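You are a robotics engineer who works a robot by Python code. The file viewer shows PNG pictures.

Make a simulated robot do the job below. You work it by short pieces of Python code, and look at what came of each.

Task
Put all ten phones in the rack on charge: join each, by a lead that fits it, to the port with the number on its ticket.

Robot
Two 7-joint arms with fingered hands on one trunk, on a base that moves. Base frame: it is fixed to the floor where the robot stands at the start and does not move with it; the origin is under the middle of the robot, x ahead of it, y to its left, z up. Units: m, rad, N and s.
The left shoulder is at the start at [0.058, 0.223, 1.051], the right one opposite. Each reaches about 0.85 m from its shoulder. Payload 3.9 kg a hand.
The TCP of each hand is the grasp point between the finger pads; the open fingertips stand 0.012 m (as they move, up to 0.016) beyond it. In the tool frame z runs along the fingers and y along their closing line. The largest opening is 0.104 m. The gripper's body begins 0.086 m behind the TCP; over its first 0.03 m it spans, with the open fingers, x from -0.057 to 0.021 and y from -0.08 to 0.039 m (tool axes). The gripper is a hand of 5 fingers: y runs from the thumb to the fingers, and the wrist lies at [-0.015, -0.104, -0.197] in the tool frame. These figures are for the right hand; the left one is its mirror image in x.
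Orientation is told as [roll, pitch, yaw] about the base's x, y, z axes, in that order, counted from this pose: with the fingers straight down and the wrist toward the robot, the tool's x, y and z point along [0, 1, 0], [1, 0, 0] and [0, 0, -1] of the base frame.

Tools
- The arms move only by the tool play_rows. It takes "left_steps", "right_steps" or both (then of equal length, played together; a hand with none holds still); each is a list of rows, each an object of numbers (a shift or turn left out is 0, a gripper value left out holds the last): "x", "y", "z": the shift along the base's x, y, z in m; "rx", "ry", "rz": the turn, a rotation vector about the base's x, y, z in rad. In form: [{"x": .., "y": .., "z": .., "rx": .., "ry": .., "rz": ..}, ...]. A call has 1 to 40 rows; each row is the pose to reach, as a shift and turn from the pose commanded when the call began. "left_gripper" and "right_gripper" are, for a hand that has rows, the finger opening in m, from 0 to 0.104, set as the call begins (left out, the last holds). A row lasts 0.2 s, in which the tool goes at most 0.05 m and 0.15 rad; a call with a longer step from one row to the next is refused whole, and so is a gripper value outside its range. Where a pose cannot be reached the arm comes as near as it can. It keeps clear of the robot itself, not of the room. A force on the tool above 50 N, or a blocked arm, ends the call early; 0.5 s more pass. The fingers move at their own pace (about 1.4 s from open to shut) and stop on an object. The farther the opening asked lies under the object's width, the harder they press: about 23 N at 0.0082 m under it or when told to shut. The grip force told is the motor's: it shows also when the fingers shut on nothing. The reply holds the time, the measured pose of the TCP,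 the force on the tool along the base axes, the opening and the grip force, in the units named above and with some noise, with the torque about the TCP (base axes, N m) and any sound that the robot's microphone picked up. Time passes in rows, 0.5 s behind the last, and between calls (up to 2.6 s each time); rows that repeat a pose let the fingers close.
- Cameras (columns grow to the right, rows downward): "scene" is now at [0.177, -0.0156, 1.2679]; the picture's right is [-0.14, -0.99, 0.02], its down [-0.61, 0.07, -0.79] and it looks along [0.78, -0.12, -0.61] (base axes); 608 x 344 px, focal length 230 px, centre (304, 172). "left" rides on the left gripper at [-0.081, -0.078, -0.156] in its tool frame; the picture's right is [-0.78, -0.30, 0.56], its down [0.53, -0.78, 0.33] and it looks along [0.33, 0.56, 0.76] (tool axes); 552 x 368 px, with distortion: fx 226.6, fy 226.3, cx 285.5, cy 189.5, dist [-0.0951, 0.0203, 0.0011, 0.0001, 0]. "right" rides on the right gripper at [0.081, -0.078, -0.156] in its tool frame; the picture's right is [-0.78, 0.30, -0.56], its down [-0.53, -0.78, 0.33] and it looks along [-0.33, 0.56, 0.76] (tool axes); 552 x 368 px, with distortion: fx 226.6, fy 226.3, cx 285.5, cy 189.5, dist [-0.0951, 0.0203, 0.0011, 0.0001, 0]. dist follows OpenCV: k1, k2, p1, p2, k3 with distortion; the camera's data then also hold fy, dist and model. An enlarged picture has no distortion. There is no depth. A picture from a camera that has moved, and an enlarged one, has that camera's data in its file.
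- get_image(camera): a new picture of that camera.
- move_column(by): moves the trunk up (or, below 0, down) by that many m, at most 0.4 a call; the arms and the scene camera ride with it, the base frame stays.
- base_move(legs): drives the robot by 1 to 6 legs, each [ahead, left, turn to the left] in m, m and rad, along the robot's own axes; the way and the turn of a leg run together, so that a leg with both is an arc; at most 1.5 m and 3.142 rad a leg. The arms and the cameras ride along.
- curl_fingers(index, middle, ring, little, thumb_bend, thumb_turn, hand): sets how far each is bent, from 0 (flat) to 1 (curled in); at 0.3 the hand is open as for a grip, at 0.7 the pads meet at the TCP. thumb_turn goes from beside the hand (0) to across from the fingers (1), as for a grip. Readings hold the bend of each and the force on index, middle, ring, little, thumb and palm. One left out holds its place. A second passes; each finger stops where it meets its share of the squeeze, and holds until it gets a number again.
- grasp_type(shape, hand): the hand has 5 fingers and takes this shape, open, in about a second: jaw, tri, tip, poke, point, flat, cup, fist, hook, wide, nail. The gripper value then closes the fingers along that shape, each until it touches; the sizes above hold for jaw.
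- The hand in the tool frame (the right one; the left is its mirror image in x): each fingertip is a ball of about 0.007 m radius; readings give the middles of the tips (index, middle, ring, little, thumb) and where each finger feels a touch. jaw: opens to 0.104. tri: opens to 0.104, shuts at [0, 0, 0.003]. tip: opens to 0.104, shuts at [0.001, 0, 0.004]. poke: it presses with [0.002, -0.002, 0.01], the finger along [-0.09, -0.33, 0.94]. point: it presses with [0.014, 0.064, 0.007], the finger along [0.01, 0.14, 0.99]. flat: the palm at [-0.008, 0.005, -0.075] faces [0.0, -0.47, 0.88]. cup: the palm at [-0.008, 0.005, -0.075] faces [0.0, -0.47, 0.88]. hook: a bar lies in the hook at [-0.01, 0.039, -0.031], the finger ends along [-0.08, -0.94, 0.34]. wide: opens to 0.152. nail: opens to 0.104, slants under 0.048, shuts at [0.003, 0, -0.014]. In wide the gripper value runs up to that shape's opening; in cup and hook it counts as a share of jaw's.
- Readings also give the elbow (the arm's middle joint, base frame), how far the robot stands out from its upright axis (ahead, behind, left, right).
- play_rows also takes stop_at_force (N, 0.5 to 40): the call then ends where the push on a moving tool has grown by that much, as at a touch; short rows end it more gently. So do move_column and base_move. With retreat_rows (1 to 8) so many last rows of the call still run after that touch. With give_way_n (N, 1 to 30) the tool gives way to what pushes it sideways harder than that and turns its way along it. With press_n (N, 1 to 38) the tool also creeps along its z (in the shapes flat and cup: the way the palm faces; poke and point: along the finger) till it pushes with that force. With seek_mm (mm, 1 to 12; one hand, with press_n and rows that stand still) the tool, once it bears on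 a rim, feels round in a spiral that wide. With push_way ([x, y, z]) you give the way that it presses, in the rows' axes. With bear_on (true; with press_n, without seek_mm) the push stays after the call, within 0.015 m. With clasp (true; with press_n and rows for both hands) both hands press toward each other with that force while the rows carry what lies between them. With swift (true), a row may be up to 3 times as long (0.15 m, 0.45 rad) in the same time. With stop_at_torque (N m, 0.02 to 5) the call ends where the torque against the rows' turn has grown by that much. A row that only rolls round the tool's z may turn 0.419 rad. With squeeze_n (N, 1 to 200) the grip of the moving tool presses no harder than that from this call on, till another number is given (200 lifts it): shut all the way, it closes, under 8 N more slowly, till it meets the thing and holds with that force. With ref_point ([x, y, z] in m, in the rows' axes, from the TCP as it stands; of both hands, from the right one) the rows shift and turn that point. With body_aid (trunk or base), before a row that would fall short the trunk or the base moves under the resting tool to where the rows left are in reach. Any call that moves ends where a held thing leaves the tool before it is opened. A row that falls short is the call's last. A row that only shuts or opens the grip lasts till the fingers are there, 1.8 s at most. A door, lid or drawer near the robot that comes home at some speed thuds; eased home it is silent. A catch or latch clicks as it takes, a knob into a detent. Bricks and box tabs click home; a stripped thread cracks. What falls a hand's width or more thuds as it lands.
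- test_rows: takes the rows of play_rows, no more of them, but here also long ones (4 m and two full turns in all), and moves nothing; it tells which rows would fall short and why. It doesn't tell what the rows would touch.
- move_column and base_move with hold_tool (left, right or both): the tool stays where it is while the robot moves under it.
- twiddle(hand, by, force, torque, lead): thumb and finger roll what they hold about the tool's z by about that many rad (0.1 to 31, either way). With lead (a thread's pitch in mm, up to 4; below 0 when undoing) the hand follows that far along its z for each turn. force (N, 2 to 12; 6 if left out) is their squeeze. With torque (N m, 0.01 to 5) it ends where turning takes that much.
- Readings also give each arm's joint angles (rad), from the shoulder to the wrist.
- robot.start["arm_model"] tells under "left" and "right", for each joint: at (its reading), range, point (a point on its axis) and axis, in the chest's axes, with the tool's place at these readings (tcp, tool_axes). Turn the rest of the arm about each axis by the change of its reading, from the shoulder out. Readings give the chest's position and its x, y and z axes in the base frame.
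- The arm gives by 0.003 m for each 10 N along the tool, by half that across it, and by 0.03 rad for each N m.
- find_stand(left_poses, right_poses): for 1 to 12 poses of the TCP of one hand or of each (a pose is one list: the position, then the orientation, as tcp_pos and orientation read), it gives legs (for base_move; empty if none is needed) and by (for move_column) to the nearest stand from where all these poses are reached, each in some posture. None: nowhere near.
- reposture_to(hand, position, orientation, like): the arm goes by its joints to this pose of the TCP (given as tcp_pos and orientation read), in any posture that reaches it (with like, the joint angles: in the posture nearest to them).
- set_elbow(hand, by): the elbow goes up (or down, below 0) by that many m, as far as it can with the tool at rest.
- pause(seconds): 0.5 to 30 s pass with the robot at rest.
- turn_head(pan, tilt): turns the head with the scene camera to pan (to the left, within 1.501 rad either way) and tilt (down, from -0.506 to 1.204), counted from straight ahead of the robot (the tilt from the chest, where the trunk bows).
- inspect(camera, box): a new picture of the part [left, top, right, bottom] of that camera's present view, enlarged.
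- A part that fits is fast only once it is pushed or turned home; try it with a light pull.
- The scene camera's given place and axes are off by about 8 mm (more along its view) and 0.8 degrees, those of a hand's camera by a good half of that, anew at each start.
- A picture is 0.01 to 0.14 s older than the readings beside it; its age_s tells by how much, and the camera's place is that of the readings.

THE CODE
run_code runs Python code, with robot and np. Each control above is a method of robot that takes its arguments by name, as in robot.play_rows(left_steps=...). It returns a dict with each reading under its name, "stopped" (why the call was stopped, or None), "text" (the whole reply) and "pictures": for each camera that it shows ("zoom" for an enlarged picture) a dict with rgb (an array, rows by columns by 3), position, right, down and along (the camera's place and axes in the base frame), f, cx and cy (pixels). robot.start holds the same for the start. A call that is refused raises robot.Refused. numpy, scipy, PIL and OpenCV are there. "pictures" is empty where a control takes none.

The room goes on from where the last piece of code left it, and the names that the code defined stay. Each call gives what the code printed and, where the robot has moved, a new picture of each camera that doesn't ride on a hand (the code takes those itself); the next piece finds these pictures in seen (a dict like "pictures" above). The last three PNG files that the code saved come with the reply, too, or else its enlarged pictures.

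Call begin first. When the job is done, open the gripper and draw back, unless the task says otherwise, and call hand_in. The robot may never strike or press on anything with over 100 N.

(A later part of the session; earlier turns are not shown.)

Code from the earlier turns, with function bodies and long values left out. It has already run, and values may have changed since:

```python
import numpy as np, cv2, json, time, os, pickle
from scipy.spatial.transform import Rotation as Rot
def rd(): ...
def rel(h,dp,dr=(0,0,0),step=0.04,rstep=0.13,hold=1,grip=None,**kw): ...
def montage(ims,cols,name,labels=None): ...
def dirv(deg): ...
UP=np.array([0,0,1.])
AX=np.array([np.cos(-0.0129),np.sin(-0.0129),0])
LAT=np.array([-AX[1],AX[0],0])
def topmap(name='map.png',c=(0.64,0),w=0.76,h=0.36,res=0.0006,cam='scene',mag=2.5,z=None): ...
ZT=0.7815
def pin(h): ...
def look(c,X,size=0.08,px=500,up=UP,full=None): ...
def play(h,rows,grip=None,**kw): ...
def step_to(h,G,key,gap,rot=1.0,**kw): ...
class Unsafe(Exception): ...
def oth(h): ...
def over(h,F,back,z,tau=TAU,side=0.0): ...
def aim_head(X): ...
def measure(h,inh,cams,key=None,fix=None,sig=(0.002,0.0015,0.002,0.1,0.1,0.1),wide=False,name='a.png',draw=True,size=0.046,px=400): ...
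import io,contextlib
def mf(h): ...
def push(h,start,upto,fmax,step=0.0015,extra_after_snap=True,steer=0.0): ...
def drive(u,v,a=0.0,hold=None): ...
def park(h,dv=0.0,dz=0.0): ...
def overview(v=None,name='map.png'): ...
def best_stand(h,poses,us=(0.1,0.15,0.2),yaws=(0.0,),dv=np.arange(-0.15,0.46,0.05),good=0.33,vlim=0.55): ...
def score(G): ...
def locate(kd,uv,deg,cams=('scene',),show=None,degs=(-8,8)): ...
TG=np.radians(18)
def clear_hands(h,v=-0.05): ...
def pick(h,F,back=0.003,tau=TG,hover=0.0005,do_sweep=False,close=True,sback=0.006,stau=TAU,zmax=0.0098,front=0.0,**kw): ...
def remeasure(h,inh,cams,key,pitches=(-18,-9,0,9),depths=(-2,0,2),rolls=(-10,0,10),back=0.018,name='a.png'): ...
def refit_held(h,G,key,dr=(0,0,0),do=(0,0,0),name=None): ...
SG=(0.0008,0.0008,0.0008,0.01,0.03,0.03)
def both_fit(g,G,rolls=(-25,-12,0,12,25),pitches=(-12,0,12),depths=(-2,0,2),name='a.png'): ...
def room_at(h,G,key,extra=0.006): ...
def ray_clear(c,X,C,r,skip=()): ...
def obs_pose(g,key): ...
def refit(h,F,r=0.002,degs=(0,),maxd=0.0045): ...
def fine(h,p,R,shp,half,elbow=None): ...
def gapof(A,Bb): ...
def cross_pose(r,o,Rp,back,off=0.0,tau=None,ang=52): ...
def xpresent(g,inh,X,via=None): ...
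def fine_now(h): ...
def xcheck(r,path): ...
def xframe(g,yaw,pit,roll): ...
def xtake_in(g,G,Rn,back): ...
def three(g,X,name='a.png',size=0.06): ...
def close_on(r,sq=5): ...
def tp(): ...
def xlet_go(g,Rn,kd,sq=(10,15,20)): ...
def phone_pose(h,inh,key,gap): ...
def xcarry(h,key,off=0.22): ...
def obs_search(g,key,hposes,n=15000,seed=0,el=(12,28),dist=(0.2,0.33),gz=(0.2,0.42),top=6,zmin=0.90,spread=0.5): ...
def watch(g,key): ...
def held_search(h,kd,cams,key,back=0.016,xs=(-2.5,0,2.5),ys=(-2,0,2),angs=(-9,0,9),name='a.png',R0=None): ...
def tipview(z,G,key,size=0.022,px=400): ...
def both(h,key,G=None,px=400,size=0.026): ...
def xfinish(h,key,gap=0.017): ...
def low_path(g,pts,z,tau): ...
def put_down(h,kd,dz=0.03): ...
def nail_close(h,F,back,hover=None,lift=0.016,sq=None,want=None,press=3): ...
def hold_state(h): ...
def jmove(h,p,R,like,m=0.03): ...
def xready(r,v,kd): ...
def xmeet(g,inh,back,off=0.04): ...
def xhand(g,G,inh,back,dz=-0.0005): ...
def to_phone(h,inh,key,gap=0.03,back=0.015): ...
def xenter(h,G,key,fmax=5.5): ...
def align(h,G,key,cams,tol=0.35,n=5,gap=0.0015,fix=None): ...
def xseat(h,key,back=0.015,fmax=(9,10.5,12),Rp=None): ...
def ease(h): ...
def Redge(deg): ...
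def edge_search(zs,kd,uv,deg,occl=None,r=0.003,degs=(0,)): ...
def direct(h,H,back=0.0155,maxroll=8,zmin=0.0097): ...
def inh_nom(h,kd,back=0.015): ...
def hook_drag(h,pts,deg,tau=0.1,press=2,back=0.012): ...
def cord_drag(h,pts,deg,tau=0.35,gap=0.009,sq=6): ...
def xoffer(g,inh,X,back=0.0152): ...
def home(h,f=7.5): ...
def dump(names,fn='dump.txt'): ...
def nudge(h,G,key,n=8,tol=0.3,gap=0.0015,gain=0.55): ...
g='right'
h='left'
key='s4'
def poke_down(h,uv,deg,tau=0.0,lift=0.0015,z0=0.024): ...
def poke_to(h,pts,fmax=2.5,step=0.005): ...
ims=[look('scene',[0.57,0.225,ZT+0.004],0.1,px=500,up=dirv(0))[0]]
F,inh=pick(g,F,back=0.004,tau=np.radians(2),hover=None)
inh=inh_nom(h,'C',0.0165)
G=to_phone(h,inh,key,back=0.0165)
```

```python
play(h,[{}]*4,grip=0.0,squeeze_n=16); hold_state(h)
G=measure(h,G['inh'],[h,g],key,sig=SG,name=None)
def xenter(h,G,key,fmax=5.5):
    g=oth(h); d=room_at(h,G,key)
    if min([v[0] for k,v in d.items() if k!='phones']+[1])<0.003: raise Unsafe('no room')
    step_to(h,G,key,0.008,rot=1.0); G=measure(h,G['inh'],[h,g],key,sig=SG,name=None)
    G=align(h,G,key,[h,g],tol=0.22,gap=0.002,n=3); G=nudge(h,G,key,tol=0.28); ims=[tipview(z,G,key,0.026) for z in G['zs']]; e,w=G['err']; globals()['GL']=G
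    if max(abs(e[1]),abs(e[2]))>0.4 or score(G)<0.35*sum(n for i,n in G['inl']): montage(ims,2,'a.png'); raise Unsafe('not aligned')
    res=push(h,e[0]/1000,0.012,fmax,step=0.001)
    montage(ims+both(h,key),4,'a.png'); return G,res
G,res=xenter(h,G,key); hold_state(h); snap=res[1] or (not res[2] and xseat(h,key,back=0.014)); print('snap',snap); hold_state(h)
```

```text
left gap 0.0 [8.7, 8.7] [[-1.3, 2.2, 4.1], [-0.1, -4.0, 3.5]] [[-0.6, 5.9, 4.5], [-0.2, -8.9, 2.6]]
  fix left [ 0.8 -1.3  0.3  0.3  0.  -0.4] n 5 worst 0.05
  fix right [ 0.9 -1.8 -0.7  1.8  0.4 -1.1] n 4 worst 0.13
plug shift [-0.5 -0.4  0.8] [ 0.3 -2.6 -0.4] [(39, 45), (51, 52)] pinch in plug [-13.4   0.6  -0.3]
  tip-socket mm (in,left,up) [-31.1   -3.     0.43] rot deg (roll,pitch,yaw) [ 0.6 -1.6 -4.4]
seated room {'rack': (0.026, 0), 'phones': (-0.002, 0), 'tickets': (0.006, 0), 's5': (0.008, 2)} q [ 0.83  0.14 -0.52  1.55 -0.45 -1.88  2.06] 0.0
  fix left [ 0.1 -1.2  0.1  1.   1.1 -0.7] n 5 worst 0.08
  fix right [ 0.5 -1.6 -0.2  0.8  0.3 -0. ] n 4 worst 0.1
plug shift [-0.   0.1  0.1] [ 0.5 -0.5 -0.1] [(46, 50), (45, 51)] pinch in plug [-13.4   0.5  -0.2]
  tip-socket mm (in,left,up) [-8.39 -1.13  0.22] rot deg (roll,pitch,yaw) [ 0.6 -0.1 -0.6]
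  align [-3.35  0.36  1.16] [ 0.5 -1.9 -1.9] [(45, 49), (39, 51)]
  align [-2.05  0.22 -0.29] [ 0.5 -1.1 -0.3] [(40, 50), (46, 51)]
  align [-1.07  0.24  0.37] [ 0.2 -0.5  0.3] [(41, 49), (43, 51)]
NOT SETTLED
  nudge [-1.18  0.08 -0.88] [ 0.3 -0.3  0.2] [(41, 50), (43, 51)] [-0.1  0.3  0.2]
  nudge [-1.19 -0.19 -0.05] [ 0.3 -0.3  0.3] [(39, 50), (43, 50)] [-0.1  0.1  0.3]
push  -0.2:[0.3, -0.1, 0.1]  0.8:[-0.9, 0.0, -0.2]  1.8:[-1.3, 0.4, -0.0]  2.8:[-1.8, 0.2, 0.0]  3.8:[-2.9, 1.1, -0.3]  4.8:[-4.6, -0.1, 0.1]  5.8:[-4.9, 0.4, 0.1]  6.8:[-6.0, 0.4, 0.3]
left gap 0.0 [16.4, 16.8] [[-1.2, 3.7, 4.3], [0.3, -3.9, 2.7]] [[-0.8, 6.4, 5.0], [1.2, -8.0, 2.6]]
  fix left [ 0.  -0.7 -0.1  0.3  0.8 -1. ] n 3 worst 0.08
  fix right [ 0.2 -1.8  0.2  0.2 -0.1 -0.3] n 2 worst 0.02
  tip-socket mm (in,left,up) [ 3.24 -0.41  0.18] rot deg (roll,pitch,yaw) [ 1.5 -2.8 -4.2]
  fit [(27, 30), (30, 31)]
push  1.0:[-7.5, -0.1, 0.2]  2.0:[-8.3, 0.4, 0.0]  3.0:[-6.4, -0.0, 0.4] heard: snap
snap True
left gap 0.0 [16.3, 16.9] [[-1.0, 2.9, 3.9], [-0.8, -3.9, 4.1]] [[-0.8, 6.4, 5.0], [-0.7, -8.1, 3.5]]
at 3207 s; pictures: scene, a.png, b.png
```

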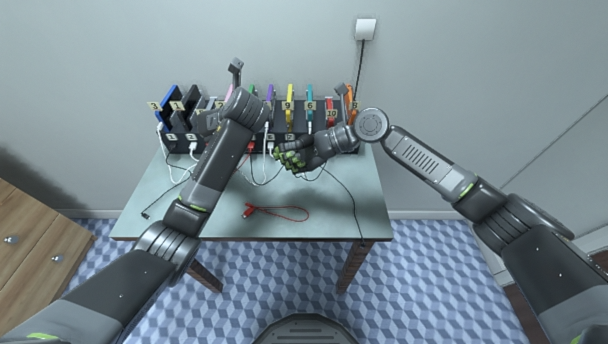

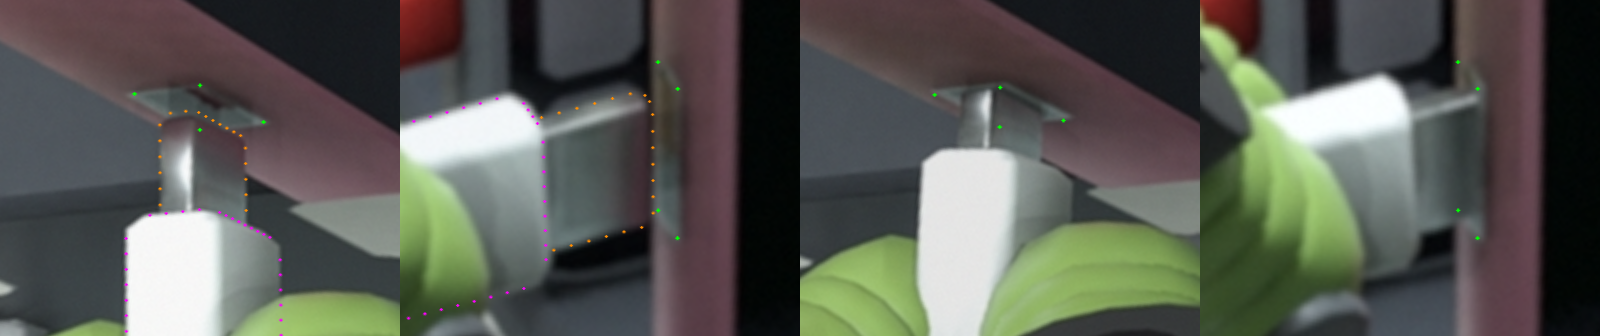

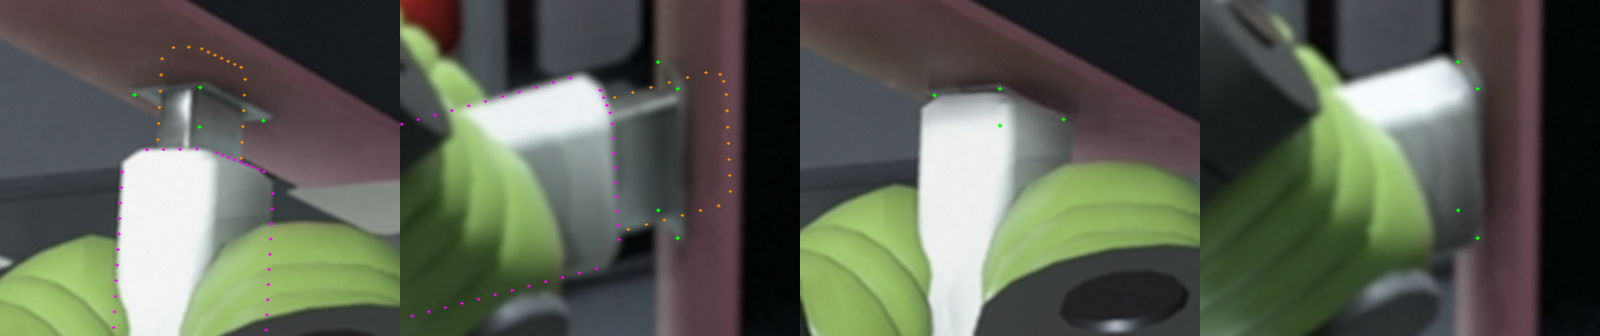

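```python
home(h); ease(h); xfinish(h,key); clear_hands(h,v=0.2); overview()
```

```text
home [-5.8, -7.9]
eased [-7.9 -0.5  0.5]
pushed 10.2 pull [-3.8 -2.   0.3  1.3  1.3 -0.9 -2.  -2.4] 
[-0.6  0.2  0.4] 
base [0.1531 0.2033 0.0015]
at 3237 s; pictures: scene, a.png, map.png
```

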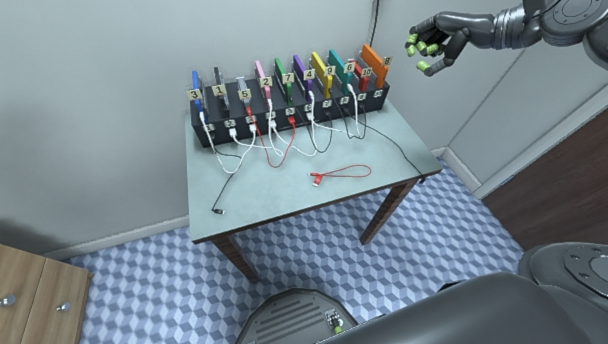

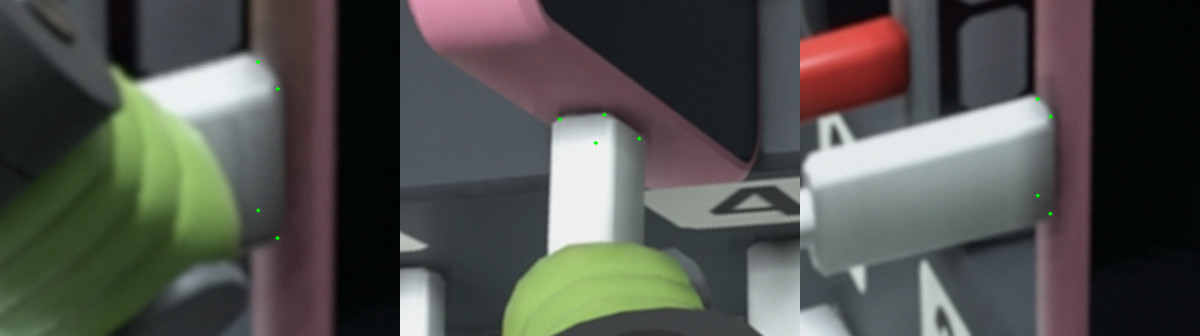

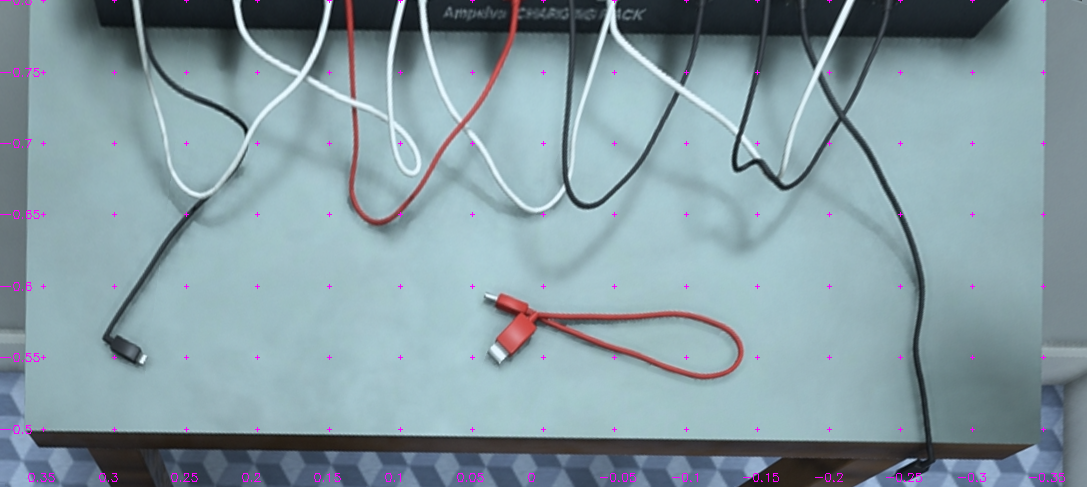

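```python
g='left'; h='right'; key='s2'
aim_head([0.56,0.28,0.79]); F=locate('M',(0.549,0.283),-120,show='b.png')
print(best_stand(g,[over(g,F,0.004,0.05,0.03),over(g,F,0.004,0.007,0.03)],vlim=0.4))
```

```text
M [0.5513 0.284  0.7846] -119.1 [(72, 82)]
(array([0.15 , 0.237, 0.   ]), 0.35)
at 3238 s; pictures: scene, b.png
```

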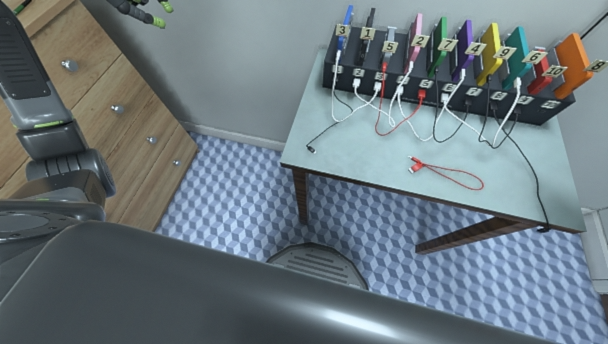

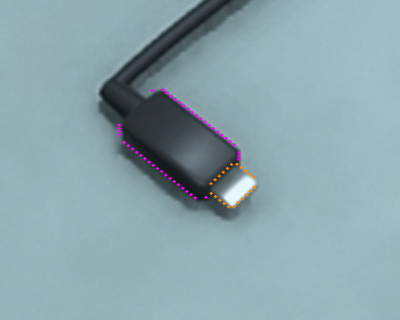

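```python
drive(0.15,0.25); aim_head([0.56,0.28,0.79]); F=locate('M',F['o'][:2],F['deg'])
F,inh=pick(g,F,back=0.004,tau=np.radians(2),hover=None)
G=xoffer(g,inh,[0.64,0.245,0.935]); print(mf(g).round(1))
```

```text
base [0.1486 0.248  0.0025] 
M [0.551  0.2838 0.7846] -119.4 [(69, 80)]
refit -118.8 [(52, 66)] moved [-0.7 -0.2 -0.1] 
line up [-1.4 -1.4  0. ] [(49, 61)] -118.7
nails down, tips z 5.6 6.9 None
closed 0.0084 [6.7, 3.6] [[-4.5, 8.9, -10.5], [-2.7, -6.6, -13.7]] [ 0.9 -0.2  3.1]
lifted 7 0.0073 [5.1, 5.2] [[-1.4, 4.3, -10.6], [-1.9, -6.6, -12.4]] [[-4.6, 10.4, -14.4], [-2.8, -12.1, -15.6]] 
left gap 0.0066 [5.5, 5.6] [[-1.6, 3.5, -10.2], [-1.6, -6.8, -10.1]] [[-3.6, 9.3, -13.7], [-2.8, -12.3, -15.7]]
hands [(0.0601, 14, 10), (0.0247, 14, 9)] [0.49, 1.117, -0.648, 2.231, 0.976, -0.536, 3.007]
  fix left [ 0.5  0.9 -0.5 -0.6  0.3 -0.3] n 5 worst 0.04
  fix right [ 1.1 -1.4  0.2  0.3 -0.4 -1. ] n 5 worst 0.06
plug shift [-2.1 -1.   1.1] [-3.4  0.9  0.4] [(39, 40), (22, 30), (24, 24)] giver pinch [-2.   0.7  5. ]
left gap 0.0067 [5.7, 5.8] [[-1.4, 4.4, -10.6], [-1.4, -6.3, -10.8]] [[-3.6, 9.3, -13.7], [-2.3, -13.0, -15.5]]
[-0.1 -0.1 -0.1]
at 3277 s; pictures: scene, p.png, a.png
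```

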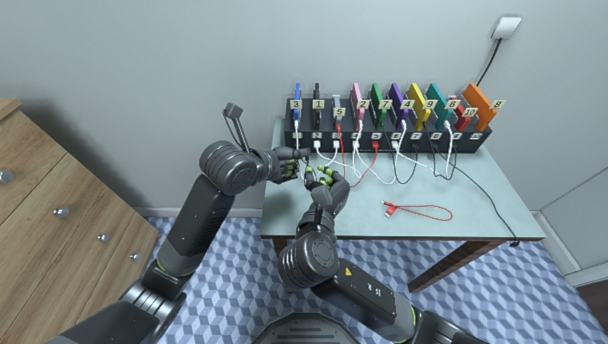

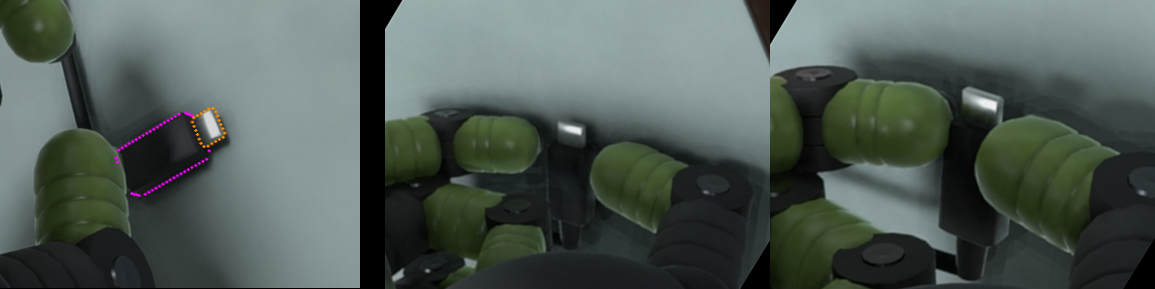

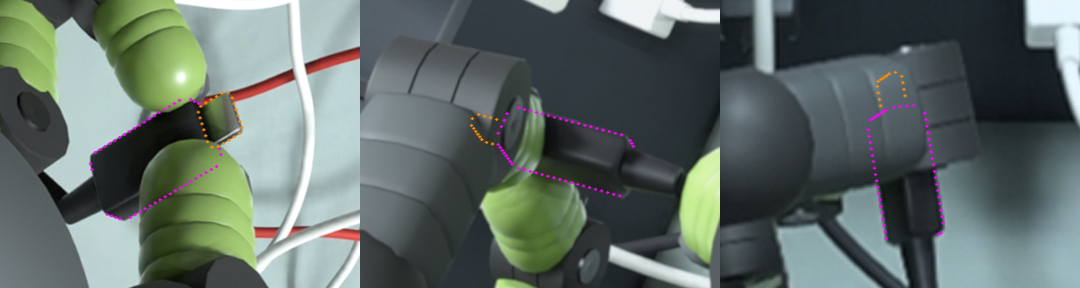

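```python
xhand(g,G,inh,0.015); inh=inh_nom(h,'M',0.0155)
G=to_phone(h,inh,key,back=0.0155); print(G['err'])
```

```text
hands [(0.0159, 10, 9), (0.0044, 9, 9)]
in place [-0.1 -0.7 -0.1] [5.4, 5.6] [None, None, None, None, [-0.0014, -0.0224, 0.0018]] 
receiver closed 0.0005 [4.9, 5.5] [-0.   0.2  0.2] contact-centre [[-0.1, -4.5, -0.7], [0.8, 6.0, -0.2]] giver [5.1, 5.7] 
held 0.0013 [18.4, 18.4] contact-centre [[0.0, -2.8, -0.1], [0.5, 4.8, -0.6]] [[1.4, 6.9, 3.8], [-0.4, -7.3, 3.2]] 
base [ 0.1505  0.3671 -0.0005] 
base [ 0.1507  0.4313 -0.0035] 
[0.709, 0.183, -0.529, 1.778, -0.471, -1.929, 2.018] [ 0.   0.2 -0. ]
right gap 0.001 [19.8, 19.9] [[0.4, 3.4, 4.4], [-0.2, -3.3, 3.1]] [[1.4, 6.9, 3.8], [0.2, -7.4, 3.0]]
search [(43, 48), (43, 49)] pinch in plug [-15.4  -1.   -1.3]
  tip-socket mm (in,left,up) [-29.24  -2.1    1.83] rot deg (roll,pitch,yaw) [-1.4 -2.7  3.3]
(array([-29.2375,  -2.1004,   1.8339]), array([-1.4474, -2.7015,  3.261 ]))
at 3307 s; pictures: scene, b.png, a.png
```

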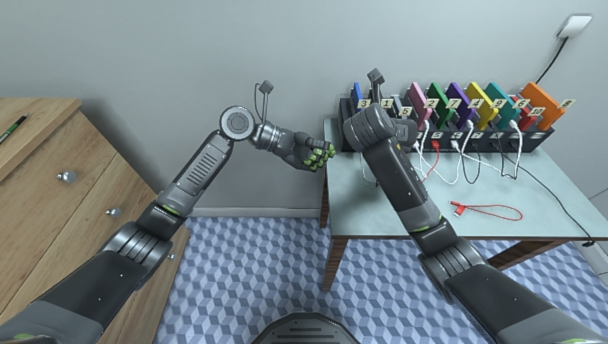

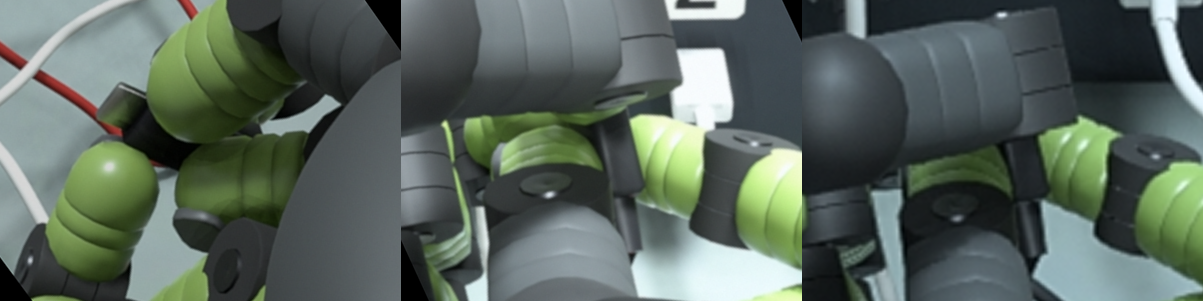

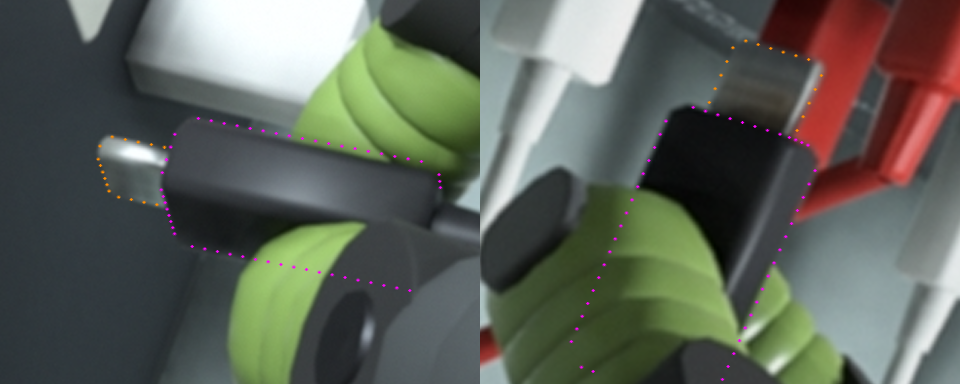

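```python
G,res=xenter(h,G,key); hold_state(h); snap=res[1] or (not res[2] and xseat(h,key,back=0.0154)); print('snap',snap); hold_state(h)
```

```text
seated room {'rack': (0.026, 1), 'phones': (0.0, 0), 'tickets': (0.008, 0), 's1': (0.007, 2)} q [ 0.83  0.11 -0.5   1.54 -0.45 -1.89  2.04] 0.0
  fix right [-0.3  0.2 -0.3  0.7 -0.4  0.1] n 4 worst 0.04
  fix left [ 1.7 -1.7 -0.4 -0.5  0.  -1.5] n 4 worst 0.21
plug shift [-0.3  0.6 -0.4] [ 0.2 -0.5 -0.3] [(40, 45), (41, 46)] pinch in plug [-15.1  -1.7  -0.7]
  tip-socket mm (in,left,up) [-8.98  1.53  1.07] rot deg (roll,pitch,yaw) [-0.3  0.3 -0.2]
  align [-3.82  0.47 -0.13] [ 0.   0.1 -1.2] [(41, 47), (46, 46)]
  align [-1.4  -0.    0.39] [ 0.3 -0.  -0.2] [(39, 47), (35, 43)]
  align [-1.4   0.02  0.36] [ 0.5  0.1 -0.3] [(38, 47), (36, 43)]
NOT SETTLED
  nudge [-1.41  0.02  0.38] [ 0.6  0.1 -0.3] [(39, 47), (35, 43)] [-0.2 -0.   0.1]
  nudge [-1.39 -0.03  0.34] [ 0.8  0.1 -0.4] [(38, 46), (37, 45)] [-0.2 -0.1 -0. ]
  nudge [-1.52 -0.12 -0.73] [ 1.  -0.4 -0.7] [(40, 46), (36, 46)] [ 0.2  0.3 -0.2]
  nudge [-1.67 -1.02 -2.52] [0.7 2.7 0.5] [(12, 25), (41, 46)] [-0.2  0.3 -0.4]
  nudge [-2.34  0.53 -2.37] [0.7 6.  4.2] [(15, 20), (32, 47)] [0.2 0.  0.1]
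  nudge [-1.84  0.25 -1.21] [0.8 6.1 5.7] [(15, 26), (37, 46)] [0.3 0.  0.1]
  nudge [-0.71  0.29 -1.6 ] [0.7 8.9 7.3] [(12, 26), (21, 29)] [ 0.1 -0.1 -0.1]
  nudge [-0.26 -2.54 -1.2 ] [1.  6.4 8.2] [(14, 23), (20, 24)] [-0.1  0.4 -0.6]
Traceback (most recent call last):
  File "code290", line 1, in <module>
    G,res=xenter(h,G,key); hold_state(h); snap=res[1] or (not res[2] and xseat(h,key,back=0.0154)); print('snap',snap); hold_state(h)
          ~~~~~~^^^^^^^^^
  File "code285", line 8, in xenter
    if max(abs(e[1]),abs(e[2]))>0.4 or score(G)<0.35*sum(n for i,n in G['inl']): montage(ims,2,'a.png'); raise Unsafe('not aligned')
                                                                                                         ^^^^^^^^^^^^^^^^^^^^^^^^^^^
Unsafe: not aligned
at 3319 s; pictures: scene, a.png
```

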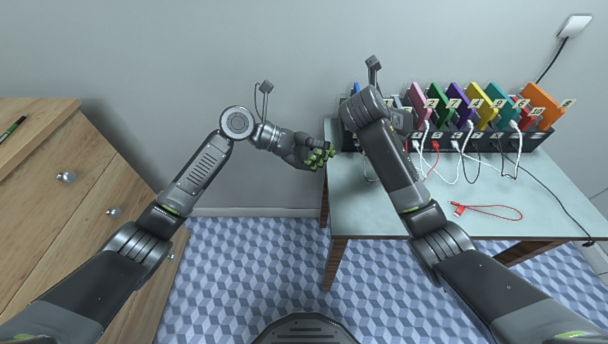

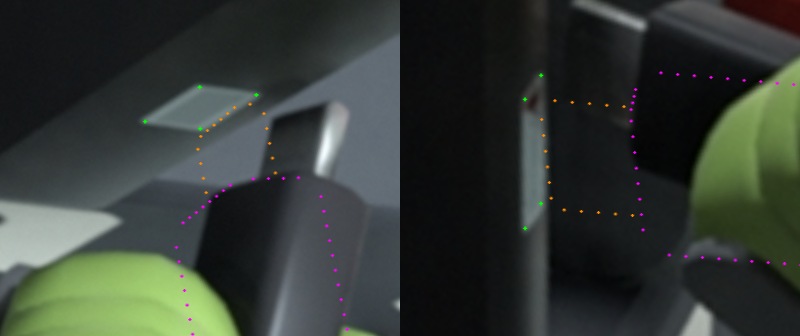

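```python
rel(h,-AX*0.006-UP*0.005,step=0.005,hold=3)
G=held_search(h,'M',[h,g],key,back=0.0153,xs=(-1,0,1),ys=(-1,0,1,2),angs=(-6,0,6)); inh0=G['inh']
def good(G,f=0.68): return all(i>f*n and n>25 for i,n in G['inl'])
def nudge(h,G,key,n=8,tol=0.3,gap=0.0015,gain=0.6):
    g=oth(h); ref=G['inh']
    for i in range(n):
        e,w=G['err']
        if max(abs(e[1]),abs(e[2]))<tol and abs(e[0]/1000+gap)<0.0012: break
        rel(h,(-0.6*AX*(e[0]/1000+gap)-gain*(LAT*e[1]+UP*e[2])/1000),step=0.01,hold=3)
        with contextlib.redirect_stdout(io.StringIO()):
            G=measure(h,ref,[h,g],key,name=None,sig=SG)
            if not good(G):
                for d in ([0,1,0],[0,-1,0],[0,0,1],[0,0,-1]):
                    H=measure(h,dict(ref,o=ref['o']+ref['R']@np.array(d)*0.0008),[h,g],key,name=None,sig=SG)
                    if score(H)>score(G): G=H
        print('  nudge',G['err'][0].round(2),G['err'][1].round(1),G['inl'],mf(h).round(1))
        if not good(G,0.6): raise Unsafe('poor fit')
        ref=G['inh']
    return G
```

```text
search [(43, 46), (38, 41)] pinch in plug [-16.1  -1.9  -1. ]
  tip-socket mm (in,left,up) [-7.   -3.88  0.11] rot deg (roll,pitch,yaw) [ 6.3 -2.4 -7.7]
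at 3320 s; pictures: scene, a.png
```

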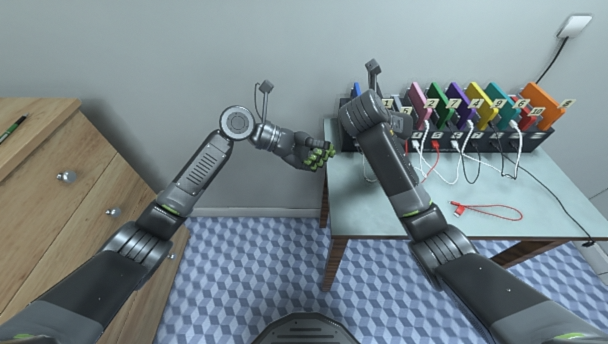

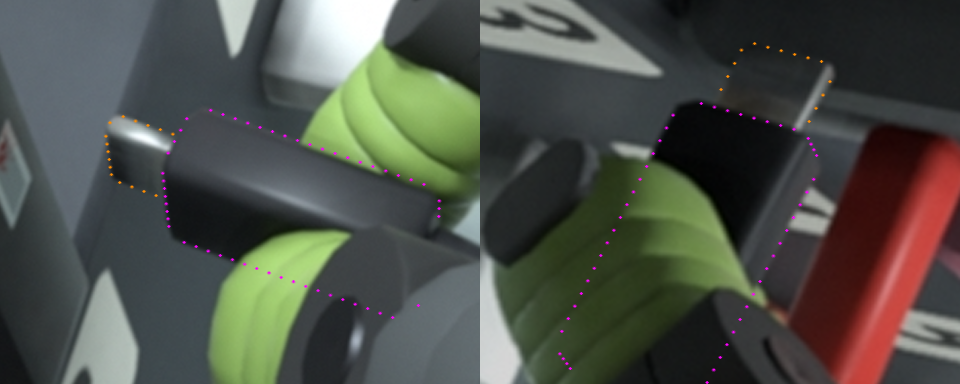

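```python
hold_state(h)
def xenter(h,G,key,fmax=5.5):
    g=oth(h); d=room_at(h,G,key)
    if min([v[0] for k,v in d.items() if k!='phones']+[1])<0.003: raise Unsafe('no room')
    step_to(h,G,key,0.007,rot=1.0); G=measure(h,G['inh'],[h,g],key,sig=SG,name=None); globals()['GL']=G
    if not good(G,0.6): raise Unsafe('poor fit')
    step_to(h,G,key,0.003,rot=0.9); G=measure(h,G['inh'],[h,g],key,sig=SG,name=None); globals()['GL']=G
    if not good(G,0.6): raise Unsafe('poor fit')
    G=nudge(h,G,key,tol=0.36); ims=[tipview(z,G,key,0.026) for z in G['zs']]; e,w=G['err']; globals()['GL']=G
    if max(abs(e[1]),abs(e[2]))>0.42 or abs(w).max()>3.5: montage(ims,2,'a.png'); raise Unsafe('not aligned')
    res=push(h,e[0]/1000,0.012,fmax,step=0.001)
    montage(ims+both(h,key),4,'a.png'); return G,res
G,res=xenter(h,G,key); hold_state(h); snap=res[1] or (not res[2] and xseat(h,key,back=0.016)); print('snap',snap); hold_state(h)
```

```text
right gap 0.0009 [19.9, 20.0] [[2.3, 2.7, 3.4], [0.7, -2.9, 3.1]] [[1.0, 7.0, 4.3], [1.7, -8.3, 2.7]]
seated room {'rack': (0.025, 0), 'phones': (0.001, 1), 'tickets': (0.009, 1), 's1': (0.005, 2)} q [ 0.81  0.16 -0.54  1.59 -0.43 -1.84  1.91] 0.0
  fix right [ 0.2  0.4  0.3  0.2 -0.6  1.6] n 4 worst 0.07
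  fix left [ 1.6 -1.6 -0.2 -0.5 -0.  -1.5] n 4 worst 0.2
plug shift [-1.1 -1.3 -1.7] [-0.3  1.2 -1.6] [(21, 36), (34, 42)] pinch in plug [-15.   -1.    0.3]
  tip-socket mm (in,left,up) [-8.52  1.62 -1.97] rot deg (roll,pitch,yaw) [-0.5  1.7  1. ]
Traceback (most recent call last):
  File "code292", line 13, in <module>
    G,res=xenter(h,G,key); hold_state(h); snap=res[1] or (not res[2] and xseat(h,key,back=0.016)); print('snap',snap); hold_state(h)
          ~~~~~~^^^^^^^^^
  File "code292", line 6, in xenter
    if not good(G,0.6): raise Unsafe('poor fit')
                        ^^^^^^^^^^^^^^^^^^^^^^^^
Unsafe: poor fit
at 3321 s; pictures: scene, 6123_zoom.png, 6124_zoom.png, 6125_zoom.png
```

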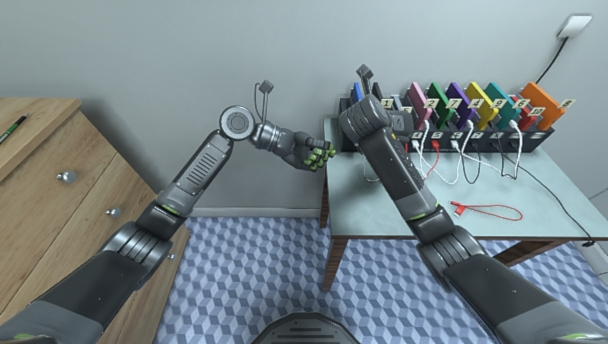

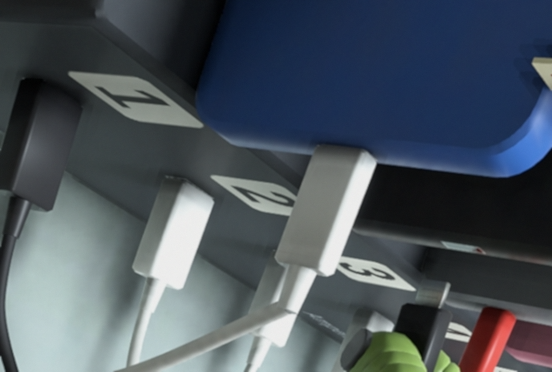

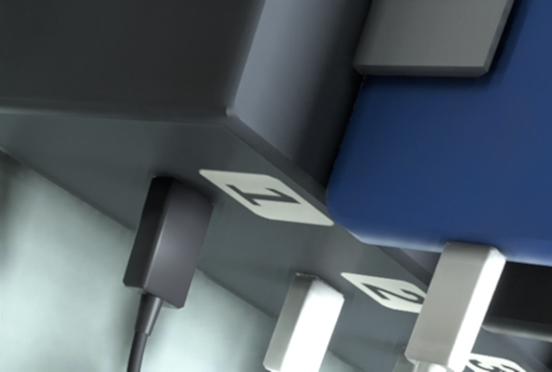

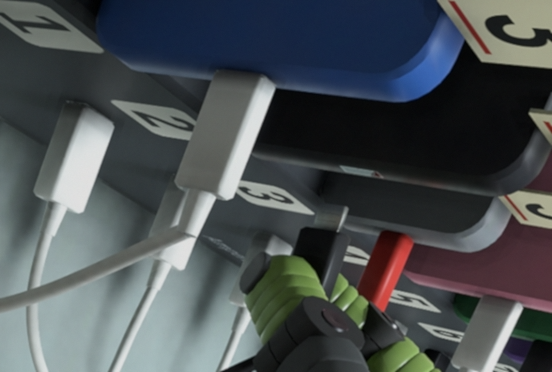

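```python
ims=[]
for i in range(2):
    hold_state(h)
    G=held_search(h,'M',[h,g],key,back=0.0155,xs=(-1,0,1),ys=(-1,0,1,2),angs=(-6,0,6),name=None); print((G['inh']['o']*1000).round(1),np.degrees(Rot.from_matrix(inh_nom(h,'M')['R'].T@G['inh']['R']).as_rotvec()).round(1)); ims+=G['ims']
    play(h,[{}]*6)
hold_state(h); montage(ims,2,'a.png')
```

```text
right gap 0.0016 [20.0, 19.9] [[0.8, 2.5, 2.8], [-0.8, -3.3, 3.2]] [[1.0, 7.0, 4.3], [0.5, -7.7, 2.9]]
search [(43, 46), (45, 51)] pinch in plug [-15.   -1.2  -1.2]
  tip-socket mm (in,left,up) [-8.63  3.28 -1.7 ] rot deg (roll,pitch,yaw) [-6.9  1.2  9.7]
[12.6 -0.7 11.9] [-2.4  5.1  3.8]
right gap 0.0016 [19.9, 19.9] [[0.1, 3.1, 2.6], [0.2, -2.8, 3.6]] [[1.0, 7.0, 4.3], [0.5, -7.7, 2.9]]
search [(44, 46), (44, 46)] pinch in plug [-14.8  -1.5  -1. ]
  tip-socket mm (in,left,up) [-8.76  3.46 -1.23] rot deg (roll,pitch,yaw) [-7.9  1.2 10.4]
[12.6 -1.1 11.5] [-3.4  5.9  3.7]
right gap 0.0016 [19.9, 19.8] [[0.6, 3.4, 3.4], [-0.2, -2.9, 3.5]] [[1.0, 7.0, 4.3], [0.5, -7.7, 2.9]]
at 3323 s; pictures: scene, a.png
```

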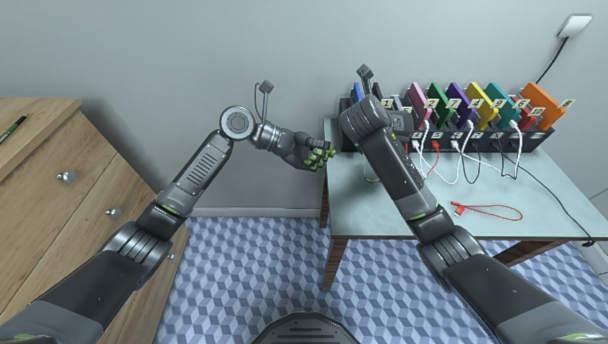

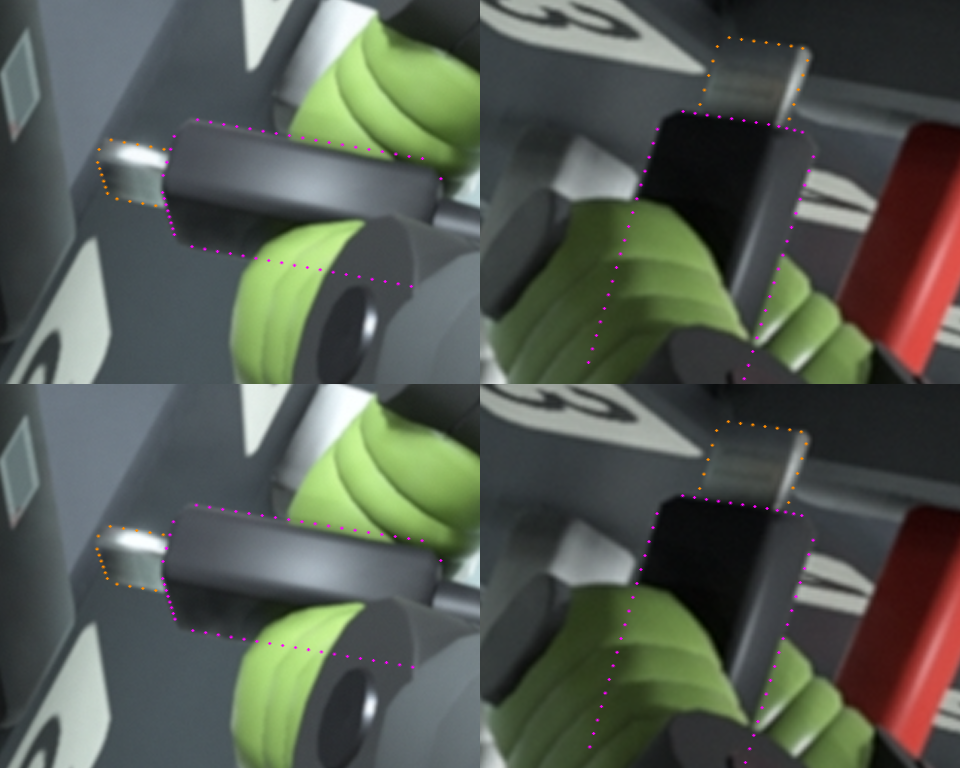

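```python
def rmeasure(h,inh,key,f=0.72):
    g=oth(h)
    with contextlib.redirect_stdout(io.StringIO()):
        G=measure(h,inh,[h,g],key,name=None,sig=SG); s=''
        if not good(G,f):
            b=float((inh['o']-pin(h))@inh['R'][:,0])
            H=held_search(h,inh['kd'],[h,g],key,back=b,xs=(-1,0,1),ys=(-1.5,0,1.5),angs=(-6,0,6),name=None); s='searched'
            if score(H)>score(G): G=H
    print('  m',G['err'][0].round(2),G['err'][1].round(1),G['inl'],mf(h).round(1),np.round(np.array(rd()[h+'_fingertips'])[[0,4],0]*1000,1),s); globals()['GL']=G
    if not good(G,0.6): raise Unsafe('poor fit')
    return G
def nudge(h,G,key,n=8,tol=0.3,gap=0.0015,gain=0.6):
    for i in range(n):
        e,w=G['err']
        if max(abs(e[1]),abs(e[2]))<tol and abs(e[0]/1000+gap)<0.0012 and abs(w).max()<3: break
        if abs(w).max()>=3: step_to(h,G,key,0.003,rot=0.75,hold=3)
        else: rel(h,(-0.6*AX*(e[0]/1000+gap)-gain*(LAT*e[1]+UP*e[2])/1000),step=0.01,hold=3)
        G=rmeasure(h,G['inh'],key)
    return G
def xenter(h,G,key,fmax=5.5):
    g=oth(h); d=room_at(h,G,key)
    if min([v[0] for k,v in d.items() if k!='phones']+[1])<0.003: raise Unsafe('no room')
    step_to(h,G,key,0.007,rot=1.0); G=rmeasure(h,G['inh'],key)
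    step_to(h,G,key,0.003,rot=0.9); G=rmeasure(h,G['inh'],key)
    G=nudge(h,G,key,tol=0.36); ims=[tipview(z,G,key,0.026) for z in G['zs']]; e,w=G['err']
    if max(abs(e[1]),abs(e[2]))>0.42 or abs(w).max()>3.5: montage(ims,2,'a.png'); raise Unsafe('not aligned')
    res=push(h,e[0]/1000,0.012,fmax,step=0.001)
    montage(ims+both(h,key),4,'a.png'); return G,res
play(h,[{}]*5,squeeze_n=15); hold_state(h); G=rmeasure(h,G['inh'],key)
G,res=xenter(h,G,key); hold_state(h); snap=res[1] or (not res[2] and xseat(h,key,back=0.015)); print('snap',snap); hold_state(h)
```

```text
right gap 0.0009 [15.2, 15.2] [[0.7, 3.7, 4.0], [0.3, -3.2, 3.9]] [[2.3, 7.3, 4.2], [-1.3, -8.2, 3.4]]
  m [-8.84  4.1  -2.12] [-8.2  2.3 13.8] [(41, 47), (41, 45)] [0.1 0.2 0. ] [ 2.3 -1.3] 
seated room {'rack': (0.026, 0), 'phones': (-0.002, 0), 'tickets': (0.006, 0), 's1': (0.008, 2)} q [ 0.85  0.06 -0.47  1.48 -0.5  -1.93  2.1 ] 0.0
  m [-7.01  0.94  0.48] [-0.5 -1.  -1.4] [(45, 48), (46, 48)] [ 0.2 -0.3 -0.3] [ 2.3 -0.3] 
  m [-2.78 -0.43  0.44] [-0.2 -0.  -0.8] [(47, 49), (39, 45)] [-0.1 -0.2  0.1] [ 2.3 -0.3] 
  m [-1.75 -0.06  0.59] [-0.6 -0.1 -0.6] [(46, 49), (33, 43)] [ 0.2  0.1 -0.4] [ 2.3 -0.3] 
  m [-1.8  -0.04  0.53] [-0.8 -0.1 -0.6] [(46, 50), (36, 39)] [-0.1  0.1  0.3] [ 2.3 -0.3] 
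  m [-1.79 -0.08  0.51] [-0.9 -0.2 -0.6] [(47, 50), (35, 39)] [-0. -0.  0.] [ 2.3 -0.3] 
  m [-1.08  0.14  0.37] [-0.9 -0.7 -0.6] [(47, 49), (47, 48)] [-0.7  0.2  0.1] [ 2.3 -0.3] 
  m [-1.08  0.14  0.32] [-0.9 -0.9 -0.7] [(45, 48), (47, 49)] [-0.4  0.2  0.2] [ 2.3 -0.3] 
push  -0.1:[-1.1, -0.3, 0.4]  0.9:[-1.3, 0.1, 0.4]  1.9:[-2.0, 0.8, -0.3]  2.9:[-3.0, 0.4, 0.2]  3.9:[-4.3, 0.5, -0.2]  4.9:[-5.8, 0.5, -0.0]
right gap 0.0018 [15.3, 15.5] [[1.4, 3.2, 3.8], [0.2, -2.2, 2.8]] [[1.8, 7.4, 4.3], [-0.3, -8.3, 2.8]]
  fix right [ 1.  -1.   0.5 -0.3 -0.3  0. ] n 1 worst 0.0
   FEW LANDMARKS   fix right [ 1.  -1.   0.5 -0.3 -0.3  0. ] [('l2', 0.78, 0.0)] [('l1', 0.32)]

  fix left [ 0.8  0.1  1.2 -0.4 -0.2 -0.2] n 2 worst 0.02
  tip-socket mm (in,left,up) [2.25 0.42 1.14] rot deg (roll,pitch,yaw) [ 0.1 -5.2  2.3]
  fit [(31, 33), (32, 33)]
push  1.0:[-5.5, 0.4, -0.0]  2.0:[-7.2, 0.4, -0.1]  3.0:[-7.6, 0.3, -0.0]  4.0:[-6.2, 0.2, -0.2] heard: snap
snap True
right gap 0.0018 [15.1, 15.5] [[0.5, 2.7, 4.4], [0.3, -3.3, 2.6]] [[1.8, 7.4, 4.3], [0.2, -8.2, 2.5]]
at 3342 s; pictures: scene, a.png, b.png
```

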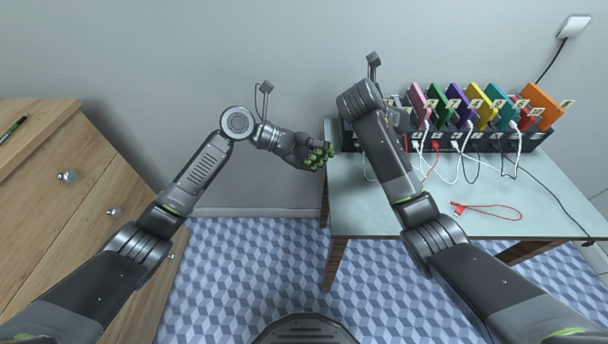

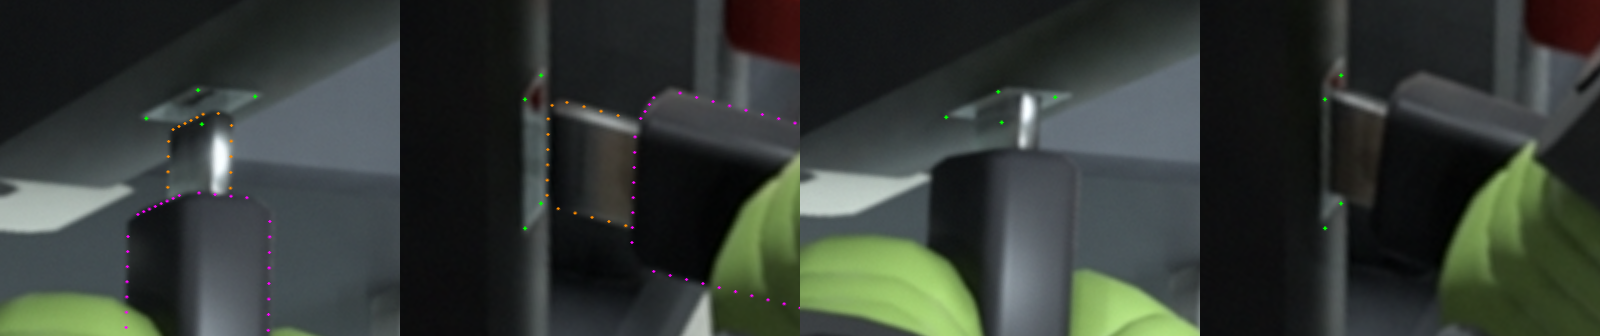

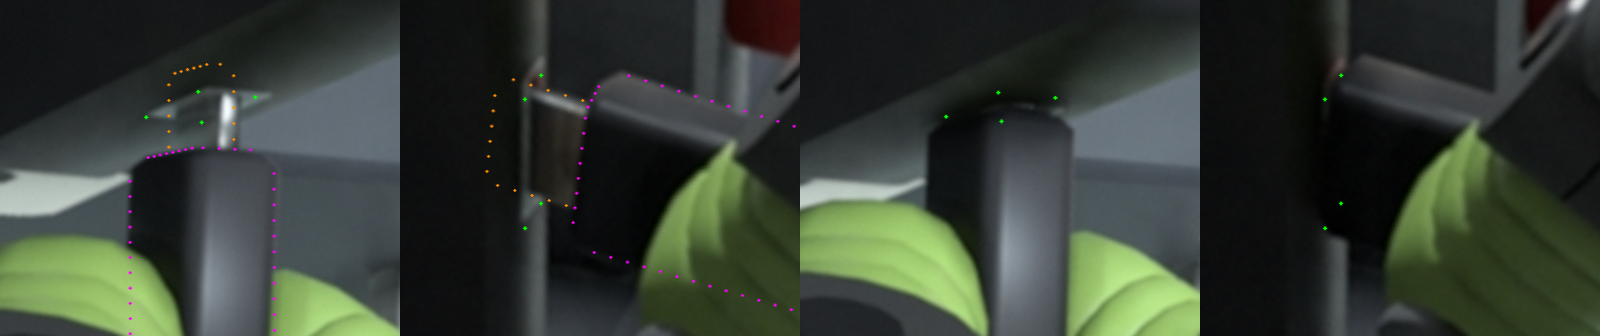

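```python
home(h); ease(h); xfinish(h,key); clear_hands(h,v=-0.15); overview()
```

```text
home [-7.7]
eased [-7.7  0.8  0.1]
pushed 8.3 pull [-5.1 -4.2 -1.9 -2.4 -0.8  1.   1.6 -0.5 -1.  -1.4 -2.3] 
[ 0.6 -0.8  0.4] 
base [ 0.1524 -0.1444 -0.0005]
at 3375 s; pictures: scene, a.png, map.png
```

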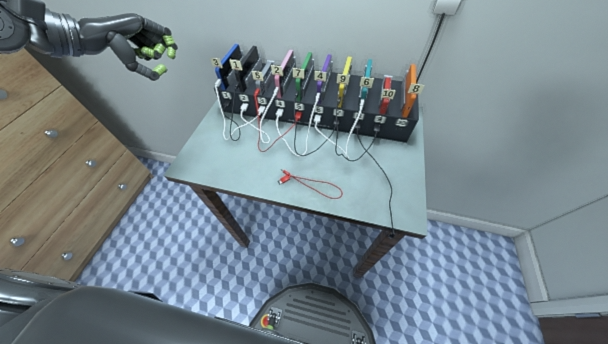

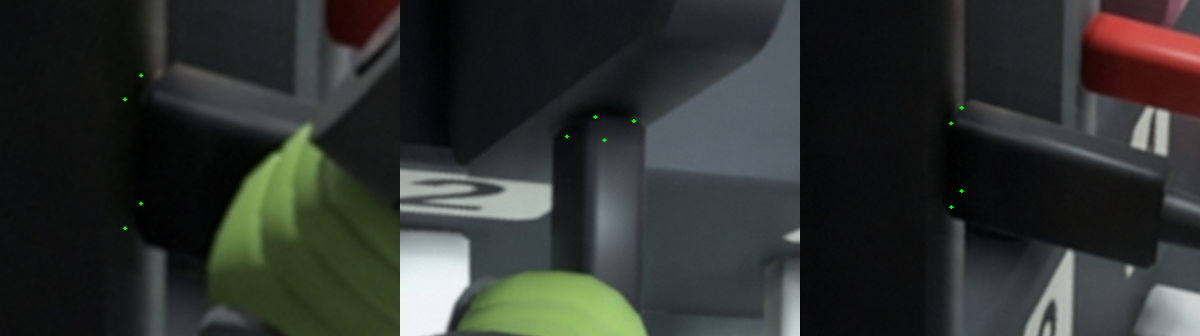

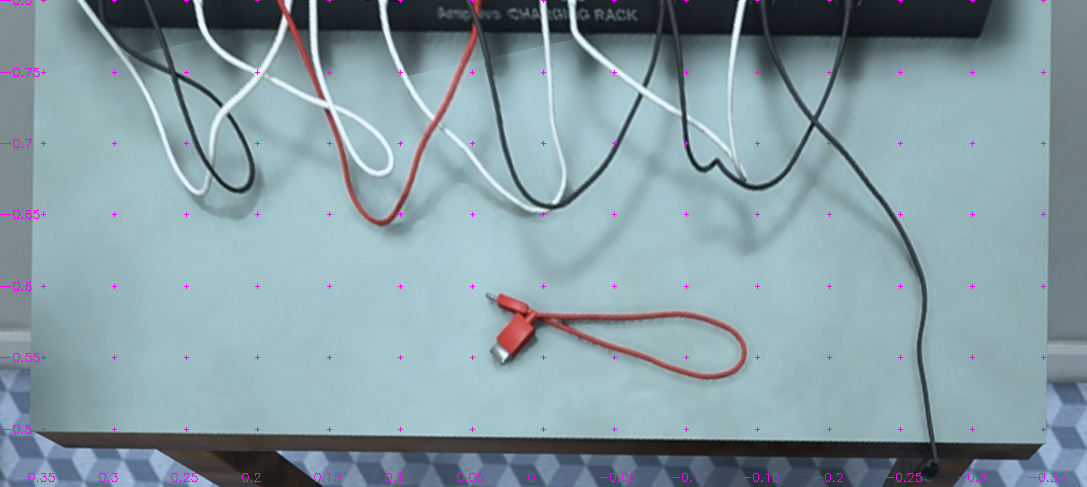

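```python
dump(['offer','handover','carry','to_port','enter','seat','finish','refit_held','remeasure','present','meet','take','let_go','loaded','straighten','inh_guess','unload'],'d1.txt')
g='right'; h='left'; key='p10'
aim_head([0.57,0.02,0.79]); F=locate('A',(0.556,0.03),147,show='a.png'); topmap('b.png',c=(0.57,-0.05),w=0.22,h=0.12,res=0.00022)
print(best_stand(g,[over(g,F,0.003,0.05,TG),over(g,F,0.003,0.007,TG)],vlim=0.4))
```

```text
d1.txt 8560
A [0.5564 0.0269 0.7855] 138.0 [(97, 120)]
(array([ 0.152, -0.144, -0.001]), 0.51)
at 3376 s; pictures: scene, a.png, b.png
```

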